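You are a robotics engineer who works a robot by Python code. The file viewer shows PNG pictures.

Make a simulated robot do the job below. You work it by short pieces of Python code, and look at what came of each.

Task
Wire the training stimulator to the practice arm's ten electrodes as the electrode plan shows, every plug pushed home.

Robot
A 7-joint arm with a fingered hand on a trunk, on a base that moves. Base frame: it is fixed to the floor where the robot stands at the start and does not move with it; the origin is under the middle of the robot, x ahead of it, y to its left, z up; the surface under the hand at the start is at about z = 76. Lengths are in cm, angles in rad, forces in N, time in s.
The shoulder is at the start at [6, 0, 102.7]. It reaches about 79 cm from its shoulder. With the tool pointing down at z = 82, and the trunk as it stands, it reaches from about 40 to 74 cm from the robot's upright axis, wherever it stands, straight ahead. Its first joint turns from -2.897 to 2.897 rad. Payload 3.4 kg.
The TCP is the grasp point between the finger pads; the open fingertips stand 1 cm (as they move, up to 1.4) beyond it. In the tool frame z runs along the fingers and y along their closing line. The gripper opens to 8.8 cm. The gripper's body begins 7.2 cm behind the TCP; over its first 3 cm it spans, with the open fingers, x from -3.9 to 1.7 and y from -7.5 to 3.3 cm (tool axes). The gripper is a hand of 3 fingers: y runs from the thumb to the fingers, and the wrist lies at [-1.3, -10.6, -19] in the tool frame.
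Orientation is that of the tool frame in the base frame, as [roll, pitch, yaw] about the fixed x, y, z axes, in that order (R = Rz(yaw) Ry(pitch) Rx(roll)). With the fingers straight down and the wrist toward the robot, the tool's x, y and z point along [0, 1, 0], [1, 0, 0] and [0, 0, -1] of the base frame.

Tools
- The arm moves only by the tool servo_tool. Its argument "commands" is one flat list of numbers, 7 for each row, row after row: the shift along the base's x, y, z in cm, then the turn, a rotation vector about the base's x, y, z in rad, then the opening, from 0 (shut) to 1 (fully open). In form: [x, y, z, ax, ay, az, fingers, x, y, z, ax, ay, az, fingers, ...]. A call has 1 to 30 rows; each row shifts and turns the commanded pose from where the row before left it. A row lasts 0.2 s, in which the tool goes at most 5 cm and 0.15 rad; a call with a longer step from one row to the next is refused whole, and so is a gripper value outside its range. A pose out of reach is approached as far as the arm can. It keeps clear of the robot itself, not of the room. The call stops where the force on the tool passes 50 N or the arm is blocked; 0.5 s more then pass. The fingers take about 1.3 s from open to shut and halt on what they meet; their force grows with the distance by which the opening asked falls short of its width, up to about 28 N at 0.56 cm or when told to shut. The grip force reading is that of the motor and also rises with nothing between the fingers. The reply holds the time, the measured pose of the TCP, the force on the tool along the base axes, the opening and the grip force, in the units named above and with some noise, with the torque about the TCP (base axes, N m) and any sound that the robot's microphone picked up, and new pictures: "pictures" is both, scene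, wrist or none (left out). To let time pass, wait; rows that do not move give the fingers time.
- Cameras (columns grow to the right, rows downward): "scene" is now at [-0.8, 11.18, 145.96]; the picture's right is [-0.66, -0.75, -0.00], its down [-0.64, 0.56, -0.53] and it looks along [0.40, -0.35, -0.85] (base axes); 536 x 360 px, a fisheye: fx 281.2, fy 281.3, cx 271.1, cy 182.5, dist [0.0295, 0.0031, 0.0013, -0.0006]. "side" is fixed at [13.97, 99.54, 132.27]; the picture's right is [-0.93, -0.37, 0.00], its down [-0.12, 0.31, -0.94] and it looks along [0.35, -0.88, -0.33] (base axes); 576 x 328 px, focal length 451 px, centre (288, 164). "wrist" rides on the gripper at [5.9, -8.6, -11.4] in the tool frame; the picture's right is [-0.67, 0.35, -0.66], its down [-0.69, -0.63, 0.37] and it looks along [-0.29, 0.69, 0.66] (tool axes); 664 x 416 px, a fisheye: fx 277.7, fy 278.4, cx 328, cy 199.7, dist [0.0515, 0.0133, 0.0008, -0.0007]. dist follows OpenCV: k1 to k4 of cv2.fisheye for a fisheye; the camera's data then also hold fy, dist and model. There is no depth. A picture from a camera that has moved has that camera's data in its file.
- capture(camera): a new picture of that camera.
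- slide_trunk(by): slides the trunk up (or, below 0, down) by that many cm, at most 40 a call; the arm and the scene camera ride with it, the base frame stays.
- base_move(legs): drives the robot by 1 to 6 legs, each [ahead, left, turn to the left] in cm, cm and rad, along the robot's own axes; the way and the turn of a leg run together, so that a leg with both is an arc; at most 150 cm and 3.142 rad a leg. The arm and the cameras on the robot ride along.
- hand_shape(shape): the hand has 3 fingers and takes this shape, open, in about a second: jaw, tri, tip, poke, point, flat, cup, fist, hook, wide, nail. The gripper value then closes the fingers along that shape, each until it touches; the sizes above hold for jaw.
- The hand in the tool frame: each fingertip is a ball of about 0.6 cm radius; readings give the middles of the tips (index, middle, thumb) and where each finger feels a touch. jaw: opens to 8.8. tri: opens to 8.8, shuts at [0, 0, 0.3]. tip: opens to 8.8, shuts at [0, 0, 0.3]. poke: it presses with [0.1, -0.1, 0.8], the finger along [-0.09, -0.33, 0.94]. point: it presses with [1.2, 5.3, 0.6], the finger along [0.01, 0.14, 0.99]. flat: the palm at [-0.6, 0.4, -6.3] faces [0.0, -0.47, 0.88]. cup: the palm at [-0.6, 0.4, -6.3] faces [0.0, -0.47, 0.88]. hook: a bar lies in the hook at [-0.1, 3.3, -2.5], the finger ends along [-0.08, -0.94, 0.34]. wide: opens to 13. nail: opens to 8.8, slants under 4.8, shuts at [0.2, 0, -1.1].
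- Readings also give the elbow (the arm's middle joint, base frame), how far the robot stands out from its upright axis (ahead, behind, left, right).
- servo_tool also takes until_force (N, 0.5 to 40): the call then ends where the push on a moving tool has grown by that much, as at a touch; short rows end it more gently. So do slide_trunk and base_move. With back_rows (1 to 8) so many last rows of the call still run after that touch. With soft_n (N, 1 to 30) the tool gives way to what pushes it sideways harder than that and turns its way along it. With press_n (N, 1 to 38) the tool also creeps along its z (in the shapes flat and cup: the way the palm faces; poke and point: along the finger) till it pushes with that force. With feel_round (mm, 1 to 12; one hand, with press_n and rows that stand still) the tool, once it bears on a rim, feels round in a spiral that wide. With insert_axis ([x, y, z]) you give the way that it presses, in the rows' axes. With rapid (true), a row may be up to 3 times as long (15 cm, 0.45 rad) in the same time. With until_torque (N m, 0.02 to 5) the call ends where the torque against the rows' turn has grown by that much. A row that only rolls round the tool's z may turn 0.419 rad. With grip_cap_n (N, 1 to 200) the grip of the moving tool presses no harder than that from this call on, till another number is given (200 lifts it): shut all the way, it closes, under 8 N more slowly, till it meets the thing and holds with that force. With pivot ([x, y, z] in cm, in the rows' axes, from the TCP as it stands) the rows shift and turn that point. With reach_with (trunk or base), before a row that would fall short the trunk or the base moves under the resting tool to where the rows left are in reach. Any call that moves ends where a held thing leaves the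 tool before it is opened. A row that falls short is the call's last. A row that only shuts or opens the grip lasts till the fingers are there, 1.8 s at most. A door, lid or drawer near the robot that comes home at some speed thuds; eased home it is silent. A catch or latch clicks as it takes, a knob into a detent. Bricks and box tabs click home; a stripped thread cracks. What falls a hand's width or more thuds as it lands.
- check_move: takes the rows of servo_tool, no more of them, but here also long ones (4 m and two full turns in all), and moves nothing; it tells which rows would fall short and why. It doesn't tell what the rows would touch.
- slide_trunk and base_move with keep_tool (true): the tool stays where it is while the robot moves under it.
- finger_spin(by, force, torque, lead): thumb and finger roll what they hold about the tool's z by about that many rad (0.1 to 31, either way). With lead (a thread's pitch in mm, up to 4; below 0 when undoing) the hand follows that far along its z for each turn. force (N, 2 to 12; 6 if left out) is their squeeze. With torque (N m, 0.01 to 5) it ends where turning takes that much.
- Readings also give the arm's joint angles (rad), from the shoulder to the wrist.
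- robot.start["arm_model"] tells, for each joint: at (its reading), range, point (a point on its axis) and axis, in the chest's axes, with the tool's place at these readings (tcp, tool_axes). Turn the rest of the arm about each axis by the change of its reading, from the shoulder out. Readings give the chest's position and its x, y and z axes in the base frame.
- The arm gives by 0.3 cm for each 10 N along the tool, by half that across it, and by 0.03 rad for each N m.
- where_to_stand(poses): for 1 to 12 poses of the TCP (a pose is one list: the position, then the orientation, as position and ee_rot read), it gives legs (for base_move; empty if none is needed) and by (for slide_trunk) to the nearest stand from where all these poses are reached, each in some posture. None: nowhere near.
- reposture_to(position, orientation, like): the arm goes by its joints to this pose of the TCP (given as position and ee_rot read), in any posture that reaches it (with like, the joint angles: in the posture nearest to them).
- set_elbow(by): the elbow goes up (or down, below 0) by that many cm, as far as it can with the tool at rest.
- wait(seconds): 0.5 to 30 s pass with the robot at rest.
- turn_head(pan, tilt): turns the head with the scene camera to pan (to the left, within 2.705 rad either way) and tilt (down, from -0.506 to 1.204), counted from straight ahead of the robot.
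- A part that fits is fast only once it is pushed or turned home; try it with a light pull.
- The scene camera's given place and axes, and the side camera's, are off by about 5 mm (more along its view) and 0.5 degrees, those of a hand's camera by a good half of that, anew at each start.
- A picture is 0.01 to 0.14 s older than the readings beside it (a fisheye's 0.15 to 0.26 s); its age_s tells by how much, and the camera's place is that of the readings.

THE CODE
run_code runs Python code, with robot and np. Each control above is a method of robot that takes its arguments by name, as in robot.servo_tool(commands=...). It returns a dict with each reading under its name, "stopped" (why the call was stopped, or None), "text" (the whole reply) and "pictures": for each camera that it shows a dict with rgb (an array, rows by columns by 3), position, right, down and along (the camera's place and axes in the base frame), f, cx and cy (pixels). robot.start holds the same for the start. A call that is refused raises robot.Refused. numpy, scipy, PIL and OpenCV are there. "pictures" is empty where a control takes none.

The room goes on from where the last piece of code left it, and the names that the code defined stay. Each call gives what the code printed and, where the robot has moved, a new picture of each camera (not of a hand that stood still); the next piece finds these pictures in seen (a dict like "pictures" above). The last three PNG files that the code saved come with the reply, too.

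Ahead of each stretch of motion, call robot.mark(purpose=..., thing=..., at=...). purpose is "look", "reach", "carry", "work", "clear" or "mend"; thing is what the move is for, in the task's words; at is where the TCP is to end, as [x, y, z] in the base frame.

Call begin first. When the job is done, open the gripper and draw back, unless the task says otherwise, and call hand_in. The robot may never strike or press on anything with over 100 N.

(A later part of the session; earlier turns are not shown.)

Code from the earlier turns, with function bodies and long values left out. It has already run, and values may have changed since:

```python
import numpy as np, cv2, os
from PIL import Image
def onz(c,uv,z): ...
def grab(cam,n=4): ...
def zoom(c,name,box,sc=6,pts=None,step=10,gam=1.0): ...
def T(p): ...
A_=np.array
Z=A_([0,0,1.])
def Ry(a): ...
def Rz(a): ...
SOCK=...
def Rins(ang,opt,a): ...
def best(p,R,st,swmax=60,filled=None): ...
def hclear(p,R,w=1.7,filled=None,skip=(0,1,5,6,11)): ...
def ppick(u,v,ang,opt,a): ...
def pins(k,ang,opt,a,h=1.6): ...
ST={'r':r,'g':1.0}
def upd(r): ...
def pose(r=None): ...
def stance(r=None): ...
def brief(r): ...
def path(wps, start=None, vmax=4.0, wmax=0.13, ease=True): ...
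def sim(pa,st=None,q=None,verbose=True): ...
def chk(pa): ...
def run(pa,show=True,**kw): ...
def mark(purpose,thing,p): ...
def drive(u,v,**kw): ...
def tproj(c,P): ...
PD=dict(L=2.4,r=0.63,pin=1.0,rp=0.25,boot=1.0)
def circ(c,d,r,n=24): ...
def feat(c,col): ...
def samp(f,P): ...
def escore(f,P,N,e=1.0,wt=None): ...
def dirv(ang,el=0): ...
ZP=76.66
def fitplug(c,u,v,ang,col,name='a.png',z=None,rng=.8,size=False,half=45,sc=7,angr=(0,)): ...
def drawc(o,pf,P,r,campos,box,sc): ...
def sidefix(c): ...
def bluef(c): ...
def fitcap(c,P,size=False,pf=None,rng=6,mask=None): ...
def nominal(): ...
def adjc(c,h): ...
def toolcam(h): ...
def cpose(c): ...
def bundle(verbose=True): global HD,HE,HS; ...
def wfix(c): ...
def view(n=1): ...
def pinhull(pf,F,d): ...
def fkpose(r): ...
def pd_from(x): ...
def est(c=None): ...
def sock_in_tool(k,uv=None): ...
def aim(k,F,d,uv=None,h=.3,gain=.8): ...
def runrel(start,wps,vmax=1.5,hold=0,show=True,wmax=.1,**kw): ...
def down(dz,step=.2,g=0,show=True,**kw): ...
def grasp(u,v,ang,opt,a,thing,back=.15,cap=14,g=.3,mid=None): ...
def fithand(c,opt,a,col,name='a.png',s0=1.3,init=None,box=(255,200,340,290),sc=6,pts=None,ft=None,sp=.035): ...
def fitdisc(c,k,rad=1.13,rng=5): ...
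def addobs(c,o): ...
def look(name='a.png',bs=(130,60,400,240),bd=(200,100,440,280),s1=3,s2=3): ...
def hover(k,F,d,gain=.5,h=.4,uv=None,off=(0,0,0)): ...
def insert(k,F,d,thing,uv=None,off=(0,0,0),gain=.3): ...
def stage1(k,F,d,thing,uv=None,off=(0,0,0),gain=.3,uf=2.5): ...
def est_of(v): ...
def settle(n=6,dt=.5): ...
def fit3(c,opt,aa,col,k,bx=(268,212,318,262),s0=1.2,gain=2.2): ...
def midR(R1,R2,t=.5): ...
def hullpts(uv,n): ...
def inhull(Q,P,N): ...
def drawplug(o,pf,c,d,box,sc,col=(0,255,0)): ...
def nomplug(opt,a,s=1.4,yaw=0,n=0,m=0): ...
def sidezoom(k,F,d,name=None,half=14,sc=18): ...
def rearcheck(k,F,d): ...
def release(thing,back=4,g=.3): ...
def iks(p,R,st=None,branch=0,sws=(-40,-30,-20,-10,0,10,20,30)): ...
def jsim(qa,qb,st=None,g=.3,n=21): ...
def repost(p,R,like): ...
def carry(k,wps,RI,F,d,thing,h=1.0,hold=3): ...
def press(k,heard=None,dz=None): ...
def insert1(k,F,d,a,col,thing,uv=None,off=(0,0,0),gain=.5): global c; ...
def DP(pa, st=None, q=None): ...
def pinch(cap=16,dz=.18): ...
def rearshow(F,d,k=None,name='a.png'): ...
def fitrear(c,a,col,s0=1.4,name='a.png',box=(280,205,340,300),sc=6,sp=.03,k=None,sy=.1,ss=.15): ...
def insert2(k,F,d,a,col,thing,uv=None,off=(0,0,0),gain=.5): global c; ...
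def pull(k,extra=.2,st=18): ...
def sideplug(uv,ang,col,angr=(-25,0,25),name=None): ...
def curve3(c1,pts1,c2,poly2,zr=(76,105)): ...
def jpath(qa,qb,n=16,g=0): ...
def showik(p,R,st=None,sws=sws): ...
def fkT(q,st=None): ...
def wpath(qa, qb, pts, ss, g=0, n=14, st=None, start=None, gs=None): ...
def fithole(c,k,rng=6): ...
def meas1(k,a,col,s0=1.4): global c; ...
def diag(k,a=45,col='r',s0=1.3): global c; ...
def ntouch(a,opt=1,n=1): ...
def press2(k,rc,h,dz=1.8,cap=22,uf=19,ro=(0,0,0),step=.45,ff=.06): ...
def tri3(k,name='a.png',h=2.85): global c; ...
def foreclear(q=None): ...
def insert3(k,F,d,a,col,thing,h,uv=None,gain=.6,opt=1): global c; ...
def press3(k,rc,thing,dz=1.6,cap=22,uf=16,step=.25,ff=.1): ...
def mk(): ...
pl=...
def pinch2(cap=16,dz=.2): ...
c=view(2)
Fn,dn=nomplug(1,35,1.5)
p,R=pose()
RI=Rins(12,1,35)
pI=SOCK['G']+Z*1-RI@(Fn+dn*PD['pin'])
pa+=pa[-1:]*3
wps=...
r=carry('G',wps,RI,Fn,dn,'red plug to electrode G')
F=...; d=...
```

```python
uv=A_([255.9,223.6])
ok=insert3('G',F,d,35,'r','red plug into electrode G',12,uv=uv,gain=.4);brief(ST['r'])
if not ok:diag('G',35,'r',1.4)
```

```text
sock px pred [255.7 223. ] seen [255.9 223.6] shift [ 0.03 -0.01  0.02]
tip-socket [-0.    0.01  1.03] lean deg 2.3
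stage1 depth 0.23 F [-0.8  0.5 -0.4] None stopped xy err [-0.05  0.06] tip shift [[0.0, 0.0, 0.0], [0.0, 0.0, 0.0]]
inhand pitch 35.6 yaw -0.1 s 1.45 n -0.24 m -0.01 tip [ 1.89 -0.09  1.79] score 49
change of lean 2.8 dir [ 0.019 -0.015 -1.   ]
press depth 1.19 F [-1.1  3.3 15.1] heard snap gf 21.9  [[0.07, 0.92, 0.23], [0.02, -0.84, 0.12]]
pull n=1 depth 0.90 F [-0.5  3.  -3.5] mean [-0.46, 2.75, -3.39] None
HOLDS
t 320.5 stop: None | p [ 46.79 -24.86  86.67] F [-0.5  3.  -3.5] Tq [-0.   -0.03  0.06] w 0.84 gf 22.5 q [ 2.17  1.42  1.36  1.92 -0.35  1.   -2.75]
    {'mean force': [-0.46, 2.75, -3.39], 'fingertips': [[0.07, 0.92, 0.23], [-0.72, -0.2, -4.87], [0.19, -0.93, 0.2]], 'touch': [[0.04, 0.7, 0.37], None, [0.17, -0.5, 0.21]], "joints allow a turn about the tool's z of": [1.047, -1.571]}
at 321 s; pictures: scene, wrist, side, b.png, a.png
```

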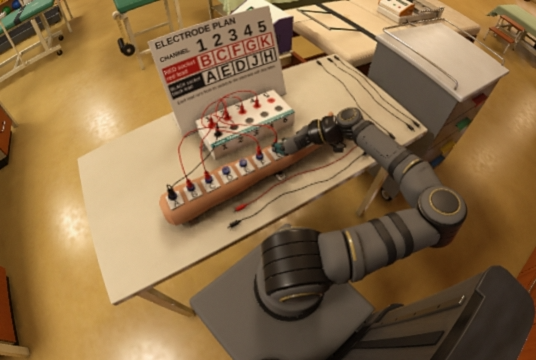

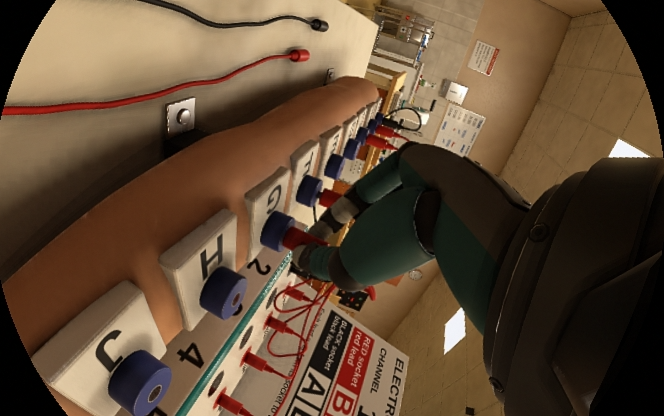

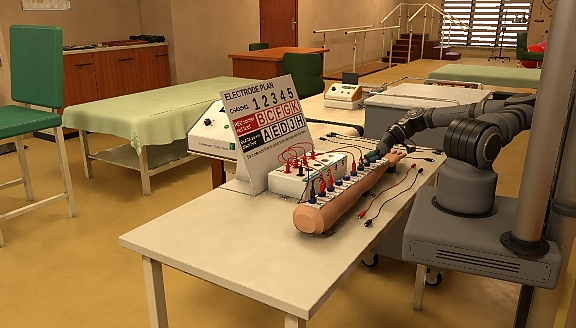

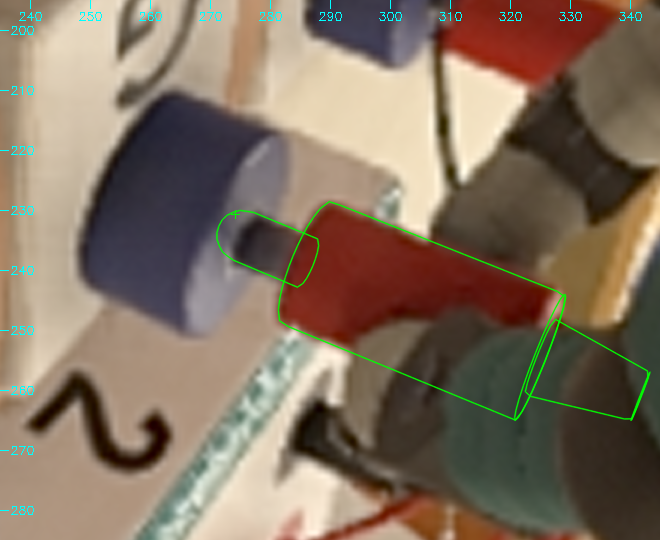

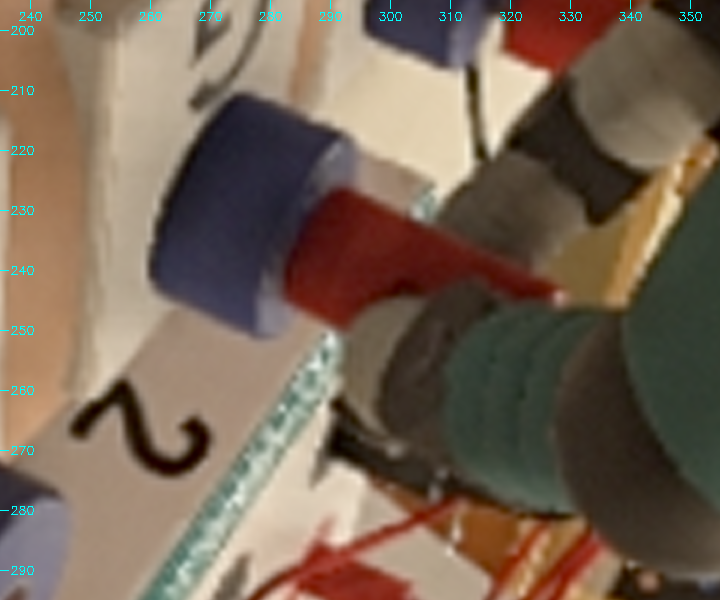

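```python
PK=dict(FBl=(35.75,-4.66,90),FBr=(35.66,-53.1,-90),FRl=(39.3,-8.4,90),FRr=(39.4,-56.7,-90),R1n=(36,-66,180),R2n=(35.4,-77.1,180),R3n=(35.5,-81.1,180),
        T60=(60,-64,-90),T66=(66,-64,-80),T70=(70,-66,-60),T72=(72,-70,-30))
sts=[(bu,bv) for bu in (0,8) for bv in (-8,-20,-30,-40,-48,-55)]
print('      ',' '.join('%3d,%3d'%s for s in sts))
for k,v in PK.items():
  for opt in (1,-1):
    for a in (30,42):
        p,R=ppick(*v,opt,a);print('%4s %2d %d'%(k,opt,a),' '.join('%7.2f'%best(p,R,(bu,bv,9.8,102.4),swmax=80)[0] for bu,bv in sts),'clear',hclear(p,R))
```

```text
0, -8   0,-20   0,-30   0,-40   0,-48   0,-55   8, -8   8,-20   8,-30   8,-40   8,-48   8,-55
 FBl  1 30   -0.01   -0.06    0.08    0.35    0.63    0.93   -0.61   -1.06   -0.12    0.18    0.48    0.78 clear (np.float64(1.9), 10)
 FBl  1 42    0.09   -0.02    0.07    0.29    0.55    0.82   -0.19   -1.17   -0.34   -0.15    0.39    0.67 clear (np.float64(1.4), 10)
 FBl -1 30    0.56    0.53    0.62    0.64    0.61   -1.00    0.44    0.43    0.57    0.68    0.68    0.68 clear (np.float64(-1.2), 17)
 FBl -1 42   -0.10   -0.10   -0.10   -0.10   -0.10   -0.10   -0.10   -0.10   -0.10   -0.10   -0.10   -0.10 clear (np.float64(-3.3), 17)
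 FBr  1 30    0.61    0.63    0.59    0.55    0.58    0.58    0.79    0.76    0.54    0.43    0.44    0.51 clear (np.float64(1.9), 10)
 FBr  1 42    0.30    0.30    0.30    0.30    0.30    0.30    0.30    0.30    0.30    0.30    0.30    0.30 clear (np.float64(0.4), 14)
 FBr -1 30    0.86    0.39    0.11   -0.07   -0.09   -0.02    0.72    0.23   -0.09   -0.92   -1.13   -0.49 clear (np.float64(2.2), 7)
 FBr -1 42    0.74    0.31    0.07   -0.05   -0.03    0.08    0.59    0.14   -0.14   -1.14   -0.90   -0.13 clear (np.float64(1.8), 7)
 FRl  1 30    0.17    0.05    0.13    0.34    0.58    0.85   -0.07   -0.46   -0.12    0.13    0.39    0.67 clear (np.float64(-0.4), 7)
 FRl  1 42    0.27    0.11    0.13    0.30    0.52    0.76    0.05   -0.39   -0.16    0.08    0.32    0.58 clear (np.float64(-0.3), 9)
 FRl -1 30    0.36    0.36    0.36    0.36    0.36   -1.00    0.36    0.36    0.36    0.36    0.36    0.36 clear (np.float64(-1.6), 17)
 FRl -1 42   -0.08   -0.08   -0.08   -0.08   -0.08   -0.08   -0.08   -0.08   -0.08   -0.08   -0.08   -0.08 clear (np.float64(-3.5), 17)
 FRr  1 30   -1.00    0.57    0.56    0.52    0.49    0.51    0.69    0.71    0.69    0.61    0.59    0.62 clear (np.float64(0.1), 3)
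 FRr  1 42   -1.00    0.53    0.53    0.50    0.52    0.50    0.53    0.53    0.53    0.53    0.53    0.53 clear (np.float64(-0.4), 13)
 FRr -1 30    1.09    0.62    0.31    0.11    0.04    0.07    0.95    0.43    0.09   -0.15   -0.43   -0.22 clear (np.float64(-0.3), 8)
 FRr -1 42    0.99    0.53    0.25    0.10    0.08    0.14    0.81    0.33    0.03   -0.22   -0.40   -0.11 clear (np.float64(-0.4), 8)
 R1n  1 30   -1.00   -1.00   -1.00    0.13    0.41    0.58   -1.00   -1.00   -1.00    0.38    0.58    0.73 clear (np.float64(1.9), 10)
 R1n  1 42   -1.00   -1.00   -1.00   -1.00    0.18    0.36   -1.00   -1.00   -1.00    0.19    0.41    0.56 clear (np.float64(1.4), 10)
 R1n -1 30   -1.00    0.87    1.08    0.85    0.73    0.69   -1.00    1.08    0.77    0.51    0.38    0.34 clear (np.float64(0.6), 17)
 R1n -1 42   -1.00    0.58    0.89    0.94    0.92    0.83   -1.00    0.94    0.93    0.67    0.55    0.51 clear (np.float64(-2.0), 17)
 R2n  1 30   -1.00   -1.00   -1.00   -1.00   -1.00    0.17   -1.00   -1.00   -1.00   -1.00    0.17    0.17 clear (np.float64(0.8), 16)
 R2n  1 42   -1.00   -1.00   -1.00   -1.00   -1.00    0.04   -1.00   -1.00   -1.00   -1.00    0.09    0.16 clear (np.float64(0.7), 16)
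 R2n -1 30   -1.00   -1.00    0.85    1.08    0.89    0.75   -1.00    0.53    1.06    0.79    0.56    0.42 clear (np.float64(2.2), 7)
 R2n -1 42   -1.00   -1.00    0.52    0.91    0.96    0.94   -1.00   -1.00    0.93    0.95    0.72    0.58 clear (np.float64(1.8), 7)
 R3n  1 30   -1.00   -1.00   -1.00   -1.00   -1.00   -0.60   -1.00   -1.00   -1.00   -1.00   -0.60   -0.60 clear (np.float64(-3.1), 16)
 R3n  1 42   -1.00   -1.00   -1.00   -1.00   -1.00   -1.00   -1.00   -1.00   -1.00   -1.00   -1.00   -0.64 clear (np.float64(-3.3), 16)
 R3n -1 30   -1.00   -1.00    0.50    1.01    1.00    0.83   -1.00   -1.00    0.95    0.94    0.67    0.49 clear (np.float64(2.3), 7)
 R3n -1 42   -1.00   -1.00   -1.00    0.83    0.94    0.96   -1.00   -1.00    0.79    1.04    0.83    0.65 clear (np.float64(1.9), 7)
 T60  1 30   -1.00   -1.00   -1.00   -1.00   -1.00   -1.00   -1.00   -1.00   -1.00   -1.00   -1.00    0.08 clear (np.float64(1.9), 10)
 T60  1 42   -1.00   -1.00   -1.00   -1.00   -1.00   -1.00   -1.00   -1.00   -1.00   -1.00   -1.00   -1.00 clear (np.float64(1.4), 10)
 T60 -1 30   -1.00    0.37    0.96    1.10    0.98    0.93   -1.00    0.96    0.97    0.71    0.59    0.55 clear (np.float64(0.6), 17)
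 T60 -1 42   -1.00    0.71    0.97    1.06    0.97    0.96   -1.00    0.99    0.89    0.67    0.59    0.57 clear (np.float64(-2.0), 17)
 T66  1 30   -1.00   -1.00   -1.00   -1.00   -1.00   -1.00   -1.00   -1.00   -1.00   -1.00   -1.00   -1.00 clear (np.float64(1.9), 10)
 T66  1 42   -1.00   -1.00   -1.00   -1.00   -1.00   -1.00   -1.00   -1.00   -1.00   -1.00   -1.00   -1.00 clear (np.float64(0.6), 16)
 T66 -1 30   -1.00   -1.00    0.58    0.93    1.02    1.06   -1.00    0.64    1.02    0.97    0.83    0.77 clear (np.float64(0.8), 17)
 T66 -1 42   -1.00   -1.00    0.77    0.94    1.00    1.02   -1.00    0.82    1.04    0.90    0.79    0.76 clear (np.float64(-1.5), 17)
 T70  1 30   -1.00   -1.00   -1.00   -1.00   -1.00   -1.00   -1.00   -1.00   -1.00   -1.00   -1.00   -1.00 clear (np.float64(1.9), 10)
 T70  1 42   -1.00   -1.00   -1.00   -1.00   -1.00   -1.00   -1.00   -1.00   -1.00   -1.00   -1.00   -1.00 clear (np.float64(1.4), 10)
 T70 -1 30   -1.00   -1.00   -1.00    0.48    0.85    0.93   -1.00   -1.00    0.71    1.02    1.06    0.95 clear (np.float64(1.4), 17)
 T70 -1 42   -1.00   -1.00   -1.00    0.78    0.90    0.96   -1.00   -1.00    0.86    1.06    0.94    0.85 clear (np.float64(-0.7), 17)
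 T72  1 30   -1.00   -1.00   -1.00   -1.00   -1.00   -1.00   -1.00   -1.00   -1.00    0.39    0.73    0.77 clear (np.float64(1.9), 10)
 T72  1 42   -1.00   -1.00   -1.00   -1.00   -1.00   -1.00   -1.00   -1.00   -1.00    0.73    0.81    0.83 clear (np.float64(1.4), 10)
 T72 -1 30   -1.00   -1.00   -1.00   -1.00   -1.00   -1.00   -1.00   -1.00   -1.00   -1.00    0.85    0.99 clear (np.float64(2.2), 7)
 T72 -1 42   -1.00   -1.00   -1.00   -1.00   -1.00    0.76   -1.00   -1.00   -1.00    0.72    0.94    1.05 clear (np.float64(1.8), 7)
at 321 s; pictures: none, as the robot has not moved
```

```python
print('          ',' '.join('%3d,%3d'%s for s in sts))
for k in ('b2','b3','b4','b5','r5','D','E','H','J','K'):
    for h in (-30,0,30,60):
        p,R=pins(k,h,1,42);print('%3s h %3d'%(k,h),' '.join('%7.2f'%best(p,R,(bu,bv,9.8,102.4),swmax=80)[0] for bu,bv in sts),'clear',hclear(p,R))
```

```text
0, -8   0,-20   0,-30   0,-40   0,-48   0,-55   8, -8   8,-20   8,-30   8,-40   8,-48   8,-55
 b2 h -30    0.82    0.70    0.73    0.88    1.00    1.00    0.47    0.34    0.38    0.54    0.75    1.00 clear (np.float64(-1.3), 17)
 b2 h   0    1.00    0.94    0.87    0.92    1.06    1.12    0.80    0.56    0.49    0.54    0.68    0.86 clear (np.float64(1.2), 17)
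 b2 h  30    0.37    0.70    0.87    0.99    1.03    0.94    0.58    0.77    0.84    0.83    0.91    1.05 clear (np.float64(2.0), 0)
 b2 h  60   -1.00   -1.00   -1.00   -1.00   -1.00   -1.00   -1.00    0.35    0.51    0.64    0.70    0.76 clear (np.float64(2.0), 0)
 b3 h -30    0.94    0.73    0.70    0.78    0.94    0.98    0.59    0.38    0.34    0.43    0.60    0.80 clear (np.float64(-1.2), 17)
 b3 h   0    0.90    1.03    0.89    0.88    0.96    1.10    0.90    0.65    0.51    0.50    0.58    0.71 clear (np.float64(1.7), 17)
 b3 h  30   -1.00    0.60    0.77    0.94    1.01    1.02    0.45    0.67    0.84    0.82    0.85    0.94 clear (np.float64(2.0), 0)
 b3 h  60   -1.00   -1.00   -1.00   -1.00   -1.00   -1.00   -1.00    0.22    0.41    0.58    0.66    0.71 clear (np.float64(2.0), 0)
 b4 h -30    1.09    0.80    0.70    0.72    0.83    0.98    0.74    0.45    0.35    0.37    0.48    0.64 clear (np.float64(1.5), 17)
 b4 h   0    0.78    1.02    0.95    0.87    0.90    0.98    0.80    0.77    0.57    0.49    0.51    0.60 clear (np.float64(1.9), 17)
 b4 h  30   -1.00    0.45    0.69    0.85    0.96    1.03    0.22    0.59    0.75    0.85    0.82    0.86 clear (np.float64(2.0), 0)
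 b4 h  60   -1.00   -1.00   -1.00   -1.00   -1.00   -1.00   -1.00   -1.00    0.32    0.49    0.61    0.67 clear (np.float64(2.0), 0)
 b5 h -30    1.09    0.91    0.74    0.70    0.75    0.85    0.93    0.57    0.39    0.34    0.39    0.51 clear (np.float64(1.7), 17)
 b5 h   0   -1.00    0.92    1.05    0.90    0.87    0.91    0.69    0.92    0.67    0.52    0.49    0.53 clear (np.float64(2.0), 0)
 b5 h  30   -1.00   -1.00    0.58    0.76    0.89    0.97   -1.00    0.46    0.65    0.83    0.84    0.83 clear (np.float64(2.0), 0)
 b5 h  60   -1.00   -1.00   -1.00   -1.00   -1.00   -1.00   -1.00   -1.00    0.18    0.39    0.53    0.62 clear (np.float64(2.0), 0)
 r5 h -30    0.90    1.16    0.99    0.94    0.99    1.10    1.14    0.77    0.60    0.55    0.60    0.71 clear (np.float64(0.3), 7)
 r5 h   0   -1.00    0.80    1.04    1.16    1.15    1.15    0.67    0.92    0.89    0.74    0.71    0.75 clear (np.float64(1.7), 10)
 r5 h  30   -1.00   -1.00   -1.00    0.61    0.79    0.80   -1.00    0.36    0.64    0.79    0.92    1.02 clear (np.float64(2.0), 0)
 r5 h  60   -1.00   -1.00   -1.00   -1.00   -1.00   -1.00   -1.00   -1.00   -1.00    0.21    0.40    0.51 clear (np.float64(2.0), 0)
  D h -30    0.05    0.08    0.26    0.56    0.87    1.19   -0.25   -0.21    0.02    0.35    0.67    1.01 clear (np.float64(0.0), 7)
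  D h   0    0.28    0.17    0.24    0.43    0.66    0.93    0.00   -0.14   -0.06    0.17    0.43    0.70 clear (np.float64(1.4), 10)
  D h  30    0.67    0.49    0.48    0.59    0.77    0.99    0.36    0.16    0.15    0.28    0.47    0.69 clear (np.float64(2.0), 5)
  D h  60    0.37    0.56    0.70    0.82    0.90    0.91    0.44    0.54    0.51    0.61    0.78    0.99 clear (np.float64(0.0), 17)
  E h -30    0.11    0.04    0.15    0.39    0.66    0.95   -0.17   -0.27   -0.11    0.17    0.46    0.75 clear (np.float64(2.0), 5)
  E h   0    0.39    0.20    0.19    0.31    0.50    0.72    0.13   -0.11   -0.12    0.04    0.26    0.49 clear (np.float64(1.9), 5)
  E h  30    0.65    0.55    0.47    0.52    0.65    0.82    0.50    0.23    0.14    0.19    0.34    0.52 clear (np.float64(1.1), 2)
  E h  60    0.30    0.48    0.63    0.76    0.85    0.92    0.41    0.53    0.51    0.54    0.66    0.83 clear (np.float64(-0.0), 2)
  H h -30    0.48    0.17    0.04    0.07    0.20    0.37    0.27   -0.09   -0.26   -0.22   -0.05    0.15 clear (np.float64(0.0), 7)
  H h   0    0.77    0.48    0.26    0.17    0.20    0.30    0.65    0.23   -0.02   -0.14   -0.10    0.02 clear (np.float64(1.4), 10)
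  H h  30    0.36    0.59    0.64    0.50    0.47    0.51    0.37    0.56    0.33    0.17    0.14    0.19 clear (np.float64(2.2), 5)
  H h  60   -1.00    0.24    0.40    0.56    0.67    0.76    0.07    0.37    0.45    0.54    0.51    0.54 clear (np.float64(2.5), 0)
  J h -30    0.66    0.28    0.09    0.04    0.11    0.24    0.46    0.05   -0.19   -0.27   -0.17   -0.00 clear (np.float64(2.0), 5)
  J h   0    0.67    0.63    0.36    0.20    0.17    0.22    0.64    0.40    0.10   -0.10   -0.14   -0.07 clear (np.float64(1.9), 5)
  J h  30    0.20    0.49    0.68    0.56    0.48    0.48    0.26    0.48    0.46    0.24    0.15    0.14 clear (np.float64(2.1), 5)
  J h  60   -1.00    0.12    0.32    0.48    0.60    0.70   -0.23    0.28    0.42    0.53    0.52    0.51 clear (np.float64(2.3), 0)
  K h -30    0.87    0.43    0.18    0.05    0.05    0.14    0.67    0.21   -0.08   -0.25   -0.25   -0.13 clear (np.float64(1.9), 5)
  K h   0    0.60    0.80    0.49    0.27    0.18    0.18    0.56    0.59    0.24   -0.01   -0.12   -0.13 clear (np.float64(1.8), 5)
  K h  30   -1.00    0.40    0.59    0.65    0.52    0.47    0.10    0.41    0.56    0.34    0.20    0.14 clear (np.float64(1.9), 5)
  K h  60   -1.00   -1.00    0.24    0.40    0.53    0.63   -1.00    0.14    0.37    0.46    0.57    0.51 clear (np.float64(2.2), 5)
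at 321 s; pictures: none, as the robot has not moved
```

```python
need=dict(FBl=[ppick(35.75,-4.66,90,1,40)],E=[pins('E',h,1,40) for h in (10,20,30)],FBr=[ppick(36.5,-51,-95,1,36)],b2=[pins('b2',h,1,38) for h in (10,20,30)],
 FRr=[ppick(39.4,-56.7,-90,1,30)],K=[pins('K',h,1,30) for h in (20,30,45)],FRl=[ppick(39.3,-8.4,90,1,40)],r5=[pins('r5',h,1,40) for h in (0,15)],
 R1n=[ppick(36,-66,180,-1,28)],R1n1=[ppick(36,-66,180,1,35)],R2n=[ppick(35.4,-77.1,180,-1,42)],R3n=[ppick(35.5,-81.1,180,-1,42)],
 b3=[pins('b3',h,-1,30) for h in (0,30,60,90)],b4=[pins('b4',h,-1,42) for h in (0,30,60,90)],b5=[pins('b5',h,-1,42) for h in (0,30,60,90)],
 T3=[ppick(66,-62,-85,-1,28)],T5=[ppick(68,-72,-80,-1,35)],D=[pins('D',h,-1,28) for h in (0,30,45)],J=[pins('J',h,-1,30) for h in (0,30,45)],H=[pins('H',h,-1,30) for h in (0,30,45)])
sts=[(bu,bv) for bu in (-3,0,3) for bv in (-44,-48,-52,-56)]
print('     ',' '.join('%3d,%3d'%s for s in sts))
for k,v in need.items():
    print('%5s'%k,' '.join('%7.2f'%max(best(p,R,(bu,bv,9.8,102.4),swmax=80)[0] for p,R in v) for bu,bv in sts),[float(hclear(p,R)[0]) for p,R in v])
```

```text
-3,-44  -3,-48  -3,-52  -3,-56   0,-44   0,-48   0,-52   0,-56   3,-44   3,-48   3,-52   3,-56
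  FBl    0.50    0.63    0.78    0.96    0.42    0.56    0.71    0.88    0.35    0.49    0.64    0.82 [1.5]
    E    0.69    0.76    0.85    0.96    0.55    0.63    0.72    0.83    0.43    0.50    0.60    0.71 [1.9, 1.7, 1.0]
  FBr    0.49    0.49    0.48    0.43    0.56    0.57    0.55    0.51    0.58    0.58    0.58    0.58 [0.8]
   b2    1.13    1.09    1.04    0.97    1.13    1.13    1.14    1.08    1.10    1.15    1.12    1.13 [1.5, 2.0, 2.0]
  FRr    0.45    0.44    0.45    0.45    0.48    0.49    0.50    0.50    0.53    0.54    0.56    0.57 [0.1]
    K    0.66    0.73    0.78    0.75    0.65    0.69    0.64    0.61    0.63    0.56    0.51    0.48 [1.9, 1.9, 2.1]
  FRl    0.50    0.61    0.75    0.90    0.41    0.52    0.66    0.81    0.32    0.44    0.58    0.73 [-0.3]
   r5    1.07    1.07    1.06    1.04    1.12    1.12    1.13    1.15    1.07    1.13    1.13    1.15 [1.7, 2.0]
  R1n    0.89    0.84    0.81    0.80    0.75    0.70    0.67    0.66    0.62    0.56    0.53    0.52 [1.1]
 R1n1   -0.00    0.21    0.33    0.43    0.19    0.32    0.42    0.51    0.29    0.40    0.49    0.58 [1.7]
  R2n    0.85    0.87    0.88    0.87    0.95    0.96    0.96    0.93    1.01    0.94    0.85    0.78 [1.8]
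  R3n    0.80    0.85    0.87    0.88    0.90    0.94    0.96    0.96    0.98    1.01    0.94    0.85 [1.9]
   b3    1.00    0.99    0.97    0.94    1.04    1.04    1.04    1.04    0.91    0.93    0.96    1.02 [-0.4, -1.8, 1.3, 0.4]
   b4    1.09    1.09    1.08    1.06    1.04    1.04    1.06    1.10    0.88    0.88    0.90    0.94 [2.0, 2.0, 2.0, 1.2]
   b5    1.07    1.09    1.09    1.08    1.08    1.05    1.04    1.06    0.91    0.89    0.88    0.89 [2.0, 2.0, 2.0, 2.0]
   T3    0.87    0.90    0.92    0.93    0.99    1.02    1.04    1.05    1.09    1.10    1.07    1.06 [1.5]
   T5   -1.00    0.63    0.77    0.81    0.79    0.86    0.91    0.95    0.92    0.98    1.02    1.05 [1.3]
    D    0.83    1.01    1.03    1.10    0.75    0.93    0.99    1.08    0.68    0.86    0.96    1.00 [1.9, 1.6, 1.3]
    J    0.41    0.52    0.64    0.78    0.32    0.42    0.55    0.69    0.22    0.34    0.46    0.61 [1.9, 1.7, 1.4]
    H    0.55    0.68    0.82    0.81    0.46    0.59    0.73    0.79    0.37    0.50    0.65    0.76 [2.1, 1.8, 1.6]
at 321 s; pictures: none, as the robot has not moved
```

```python
Cs=adjc(grab('scene',2),HS)
for uv in ((522,300),(535,258),(385,195),(440,170),(360,215)):print(uv,T(onz(Cs,uv,0)).round(0))
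Rb=Rz(np.radians(9.8))[0];pts=[]
for (bu,bv) in ((6.7,-7.6),(0,-52)):
    for x,y in [(27,t) for t in np.linspace(-26,26,9)]+[(t,-26.4) for t in np.linspace(-27,27,9)]:pts.append(A_([bu,bv,0])+Rb@A_([x,y,0]))
Image.fromarray(zoom(Cs,None,(200,100,536,360),3,pts=tproj(Cs,pts),step=40,gam=.8)).save('a.png')
```

```text
(522, 300) [ -78. -137.    0.]
(535, 258) [ -69. -173.    0.]
(385, 195) [  38. -103.    0.]
(440, 170) [  29. -155.    0.]
(360, 215) [ 36. -79.   0.]
at 321 s; pictures: a.png
```

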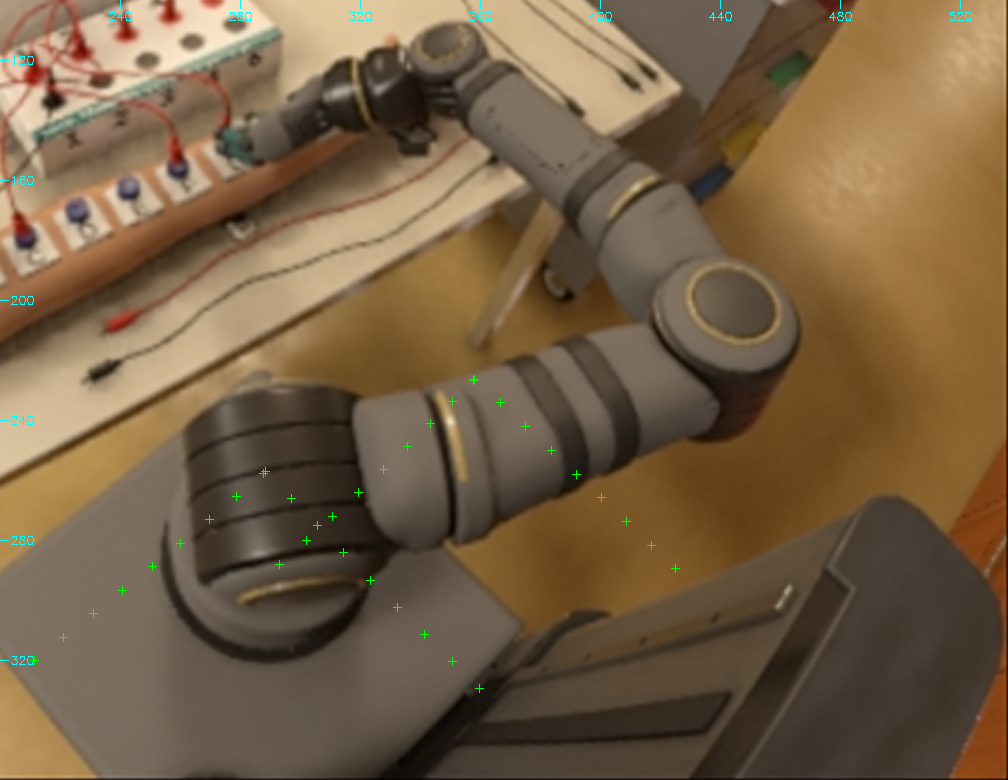

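```python
p,R=pose();pP,RP=ppick(35.75,-4.66,90,1,40)
def mk():
    return path([(p-R[:,2]*4+Z*1.0,R,.3),(p-R[:,2]*5+Z*8,midR(R,RP,.08),.3),(A_([47,-12,104.]),midR(R,RP,.4),.3)])
pa=mk();q=sim(pa);t=chk(pa)
if t.startswith('every'):
    release('red plug in electrode G');r=run(mk())
    mark('reach','black lead for channel 2',pP)
    r=drive(0,-52)
    r=upd(robot.turn_head(pan=-.15,tilt=1.0));print(np.round(stance(),2))
```

```text
n=10 margin 0.27 dq 0.15 hand 1.9 (row 0) forearm 16.5 wristR 29 sw 52..78 qend [ 2.39  0.84  1.91  2.21  0.26  0.77 -1.7 ]
  check: every row is in reach
released w 2.75 None None
t 326.1 stop: None | p [ 47.06 -11.94 104.2 ] F [-0.3  0.   0.1] Tq [-0.02  0.01  0.01] w 2.8 gf 0.2 q [ 2.39  0.83  1.9   2.21  0.29  0.76 -1.72]
    {'fingertips': [[0.03, 1.92, 0.31], [-0.69, -0.29, -4.02], [-0.02, -1.9, 0.21]], "joints allow a turn about the tool's z of": [0.175, -2.793]}
t 328.9 stop: None | p [ 40.   -55.85 104.12] F [ 0.2 -0.5 -0.7] Tq [-0.03  0.01  0.03] w 2.8 gf 0.1 q [ 2.39  0.83  1.9   2.21  0.29  0.76 -1.72]
    {'fingertips': [[0.03, 1.92, 0.31], [-0.69, -0.29, -4.02], [-0.02, -1.9, 0.21]]}
[ -0.36 -51.26   9.66 102.87] [-9.42, -50.31, -0.012]
[ -0.37 -51.26   9.66 102.87]
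at 330 s; pictures: scene, wrist, side
```

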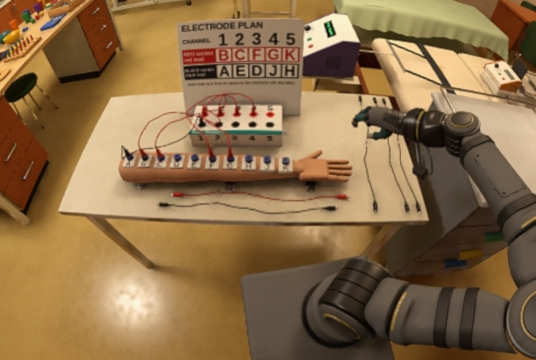

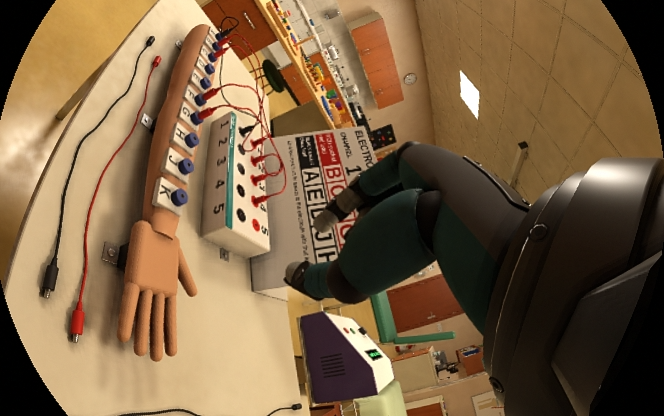

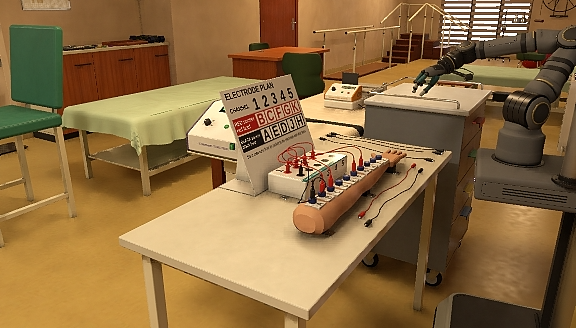

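```python
c=view(3);pts=[SOCK[k] for k in SOCK]+[A_([35.75,-4.66,ZP]),A_([35.66,-53.1,ZP]),A_([39.3,-8.4,ZP]),A_([39.4,-56.7,ZP])]
Image.fromarray(zoom(c,None,(30,20,310,350),4,pts=tproj(c,pts),step=20,gam=.8)).save('a.png')
Cs=adjc(grab('scene',4),HS);Image.fromarray(zoom(Cs,None,(110,70,430,230),5,pts=tproj(Cs,pts),step=20,gam=.85)).save('b.png')
for k in ('b3','b4','b5','r5'):print(k,fitdisc(c,k,1.25,rng=7)[1:])
for k in 'HJK':print(k,fithole(c,k)[1:])
```

```text
b3 (array([-0.9,  0.3]), np.float64(0.85))
b4 (array([-1.2, -0.1]), np.float64(0.85))
b5 (array([-1., -0.]), np.float64(0.82))
r5 (array([-1.1,  0. ]), np.float64(0.75))
H (array([-8.5, -3.7]), np.float64(0.24))
J (array([-0.6,  0.4]), np.float64(0.45))
K (array([-0.7,  0.3]), np.float64(0.68))
at 330 s; pictures: a.png, b.png
```

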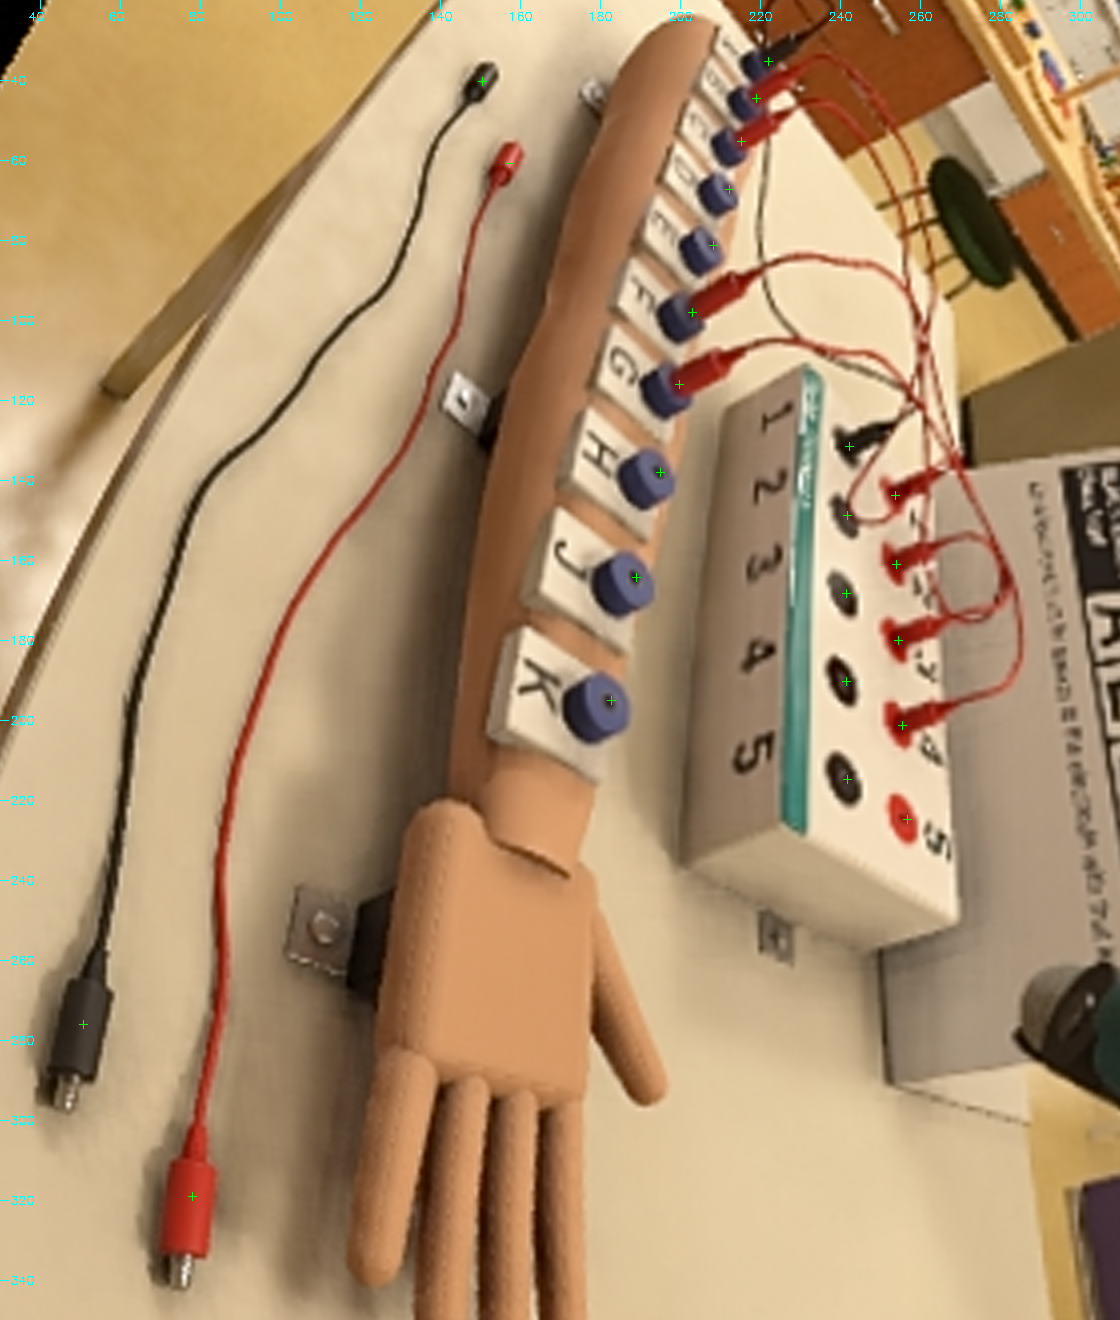

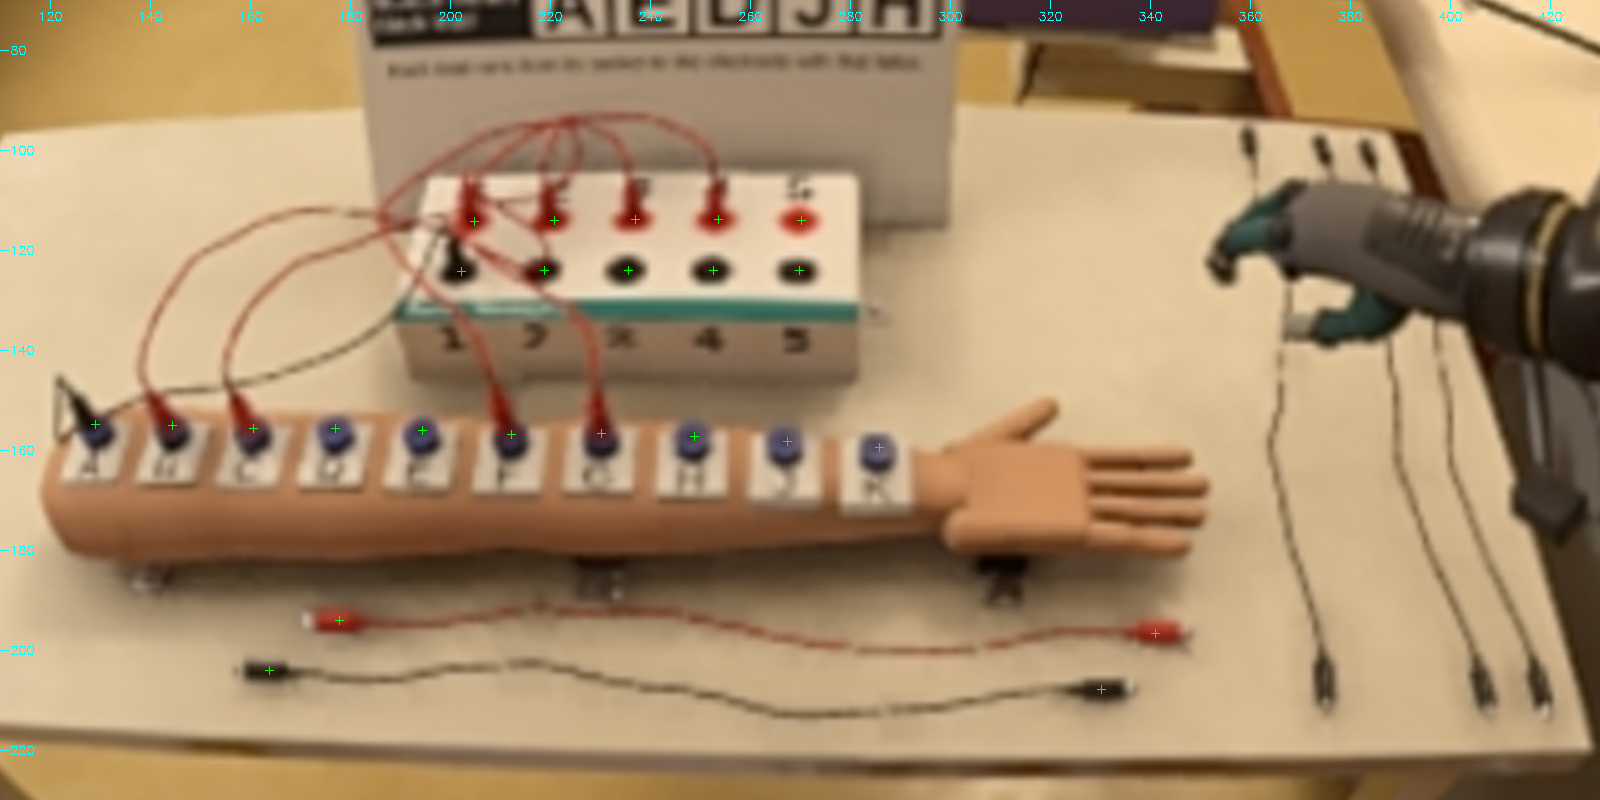

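```python
pl=(35.75,-4.66,90);a=40;pP,RP=ppick(*pl,1,a);pH=pP+Z*4.5-dirv(pl[2])*4
p,R=pose();showik(pP,RP,sws=(-30,0,30,60,80))
pa=path([(A_([41,-28,100.]),midR(R,RP,.5),.3),(pH+Z*7+A_([0,-2,0]),RP,.3),(pH,RP,.3)]);pa+=pa[-1:]*3
q=sim(pa);t=chk(pa)
if t.startswith('every'):
    mark('reach','black lead for channel 2',pP);r=run(pa)
    c=view(2);pl=fitplug(c,*pl,'b',angr=(-5,0,5));print(foreclear(),T(r['elbow']).round(1));sim(path([(pP,RP,.3)]))
```

```text
b 0 sw 0 [-0.86  0.85  0.    1.87 -2.62  0.52 -2.46] m 0.24
  b 0 sw 60 [ 0.02  1.32  1.02  1.87 -2.59  0.95  2.84] m 0.16
  b 0 sw 80 [ 0.16  1.59  1.21  1.87 -2.69  1.08  2.58] m 0.18
  b 1 sw -30 [-1.4   0.99 -0.61  1.87  0.11 -0.39  1.53] m 0.70
  b 1 sw 0 [-0.86  0.85  0.    1.87  0.52 -0.52  0.69] m 0.70
  b 1 sw 30 [-0.31  0.99  0.61  1.87  0.62 -0.74  0.13] m 0.70
  b 1 sw 60 [ 0.02  1.32  1.02  1.87  0.55 -0.95 -0.3 ] m 0.70
  b 1 sw 80 [ 0.16  1.59  1.21  1.87  0.45 -1.08 -0.56] m 0.47
  n=18 margin 0.14 dq 0.55 hand 3.8 (row 14) forearm 15.8 wristR 24 sw 20..52 qend [ 0.16  1.09  1.05  2.07  0.63 -0.9  -0.24]
  check: every row is in reach
t 334.4 stop: None | p [35.74 -8.97 81.27] F [ 0.1 -0.4 -0.2] Tq [ 0.   -0.02 -0.02] w 2.8 gf 0.1 q [ 0.15  1.07  1.03  2.08  0.63 -0.89 -0.22]
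    {'mean force': [0.0, 0.36, -0.2], 'fingertips': [[0.03, 1.92, 0.31], [-0.69, -0.29, -4.02], [-0.02, -1.9, 0.21]], "joints allow a turn about the tool's z of": [5.411, -1.396]}
plug [35.79 -4.62] ang 90.3 [] score 0.43
15.7 [ 29.1 -46.7 113.9]
  n=2 margin 0.59 dq 0.11 hand 1.5 (row 1) forearm 11.6 wristR 36 sw 52..52 qend [-0.04  1.21  0.93  1.87  0.58 -0.9  -0.19]
at 334 s; pictures: scene, wrist, side, a.png
```

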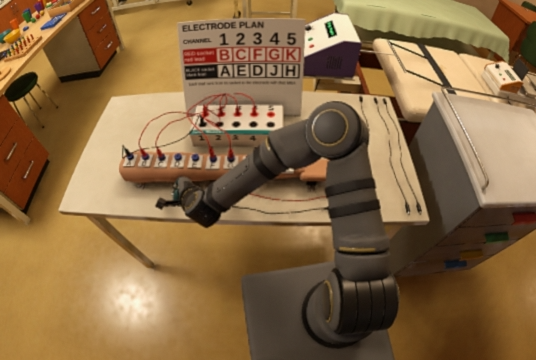

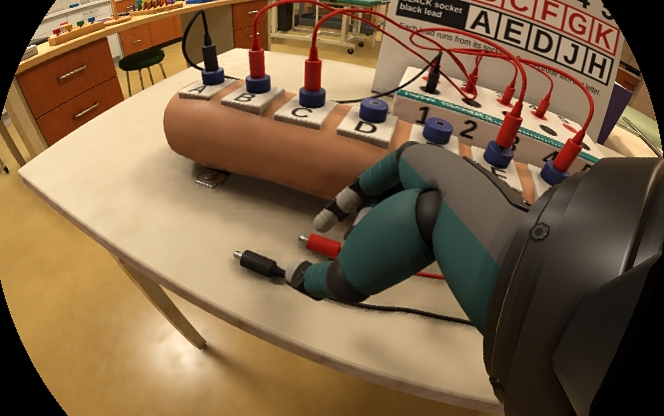

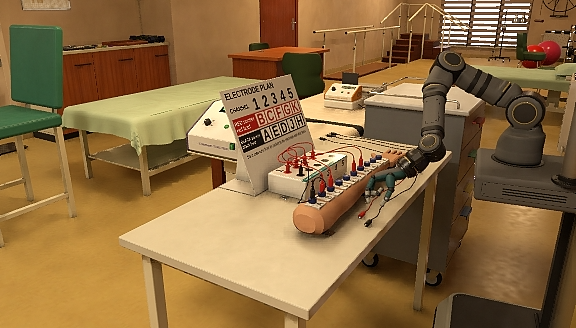

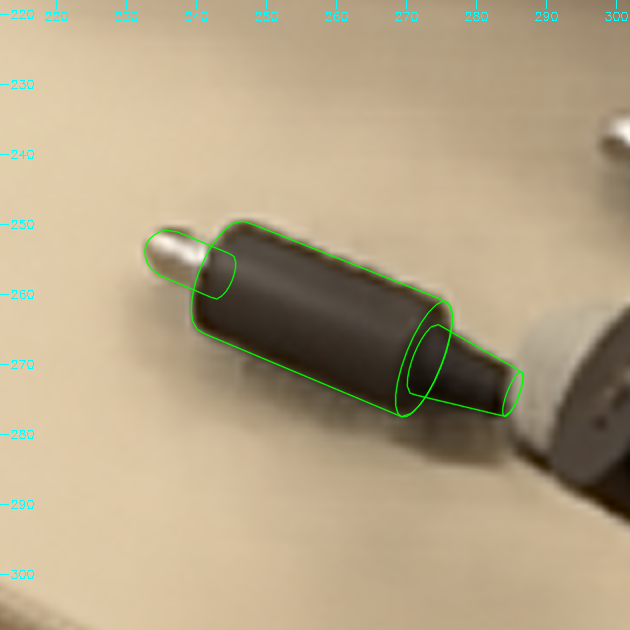

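```python
r=grasp(*pl,1,36,'black lead for channel 2',back=.3)
r=pinch2();ntouch(36)
c=view(2);F,d=fithand(c,1,36,'b',s0=1.5,name='a.png',box=(235,195,355,285))
```

```text
t 337.2 stop: stopped in row 5: the force on the tool changed by as much as was asked; the commanded pose now lies on the row's line, as far along as the tool got | p [35.86 -5.06 77.1 ] F [0.5 0.8 1.2] Tq [ 0.   -0.02  0.  ] w 2.52 gf 0.0 q [-0.05  1.21  0.95  1.86  0.68 -0.91 -0.3 ]
    {'fingertips': [[-0.02, 2.04, 0.26], [-0.69, -0.29, -4.02], [0.08, -1.94, 0.27]], 'touch': [None, None, [-0.47, -2.08, 0.95]], "joints allow a turn about the tool's z of": [5.236, -1.396], 'stopped in row 5': "the force on the tool changed by as much as was asked; the commanded pose now lies on the row's line, as far along as the tool got"}
t 338.9 stop: None | p [35.83 -5.06 77.09] F [-0.5  0.8 -0.6] Tq [-0.    0.01 -0.02] w 1.02 gf 6.9 q [-0.05  1.21  0.95  1.86  0.68 -0.91 -0.3 ]
    {'mean force': [0.18, 0.22, 0.6], 'fingertips': [[0.11, 0.99, 0.28], [-0.66, -0.32, -4.46], [0.04, -0.99, 0.18]], 'touch': [[0.0, 0.73, 0.33], None, [-0.07, -0.59, 0.2]], "joints allow a turn about the tool's z of": [5.236, -1.396]}
touch offsets [-0.11, -0.08] tip distance 1.98
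inhand pitch 36.4 yaw -4.6 s 1.34 n -0.15 m -0.01 tip [ 1.83 -0.17  1.7 ] score 51
at 339 s; pictures: scene, wrist, side, a.png
```

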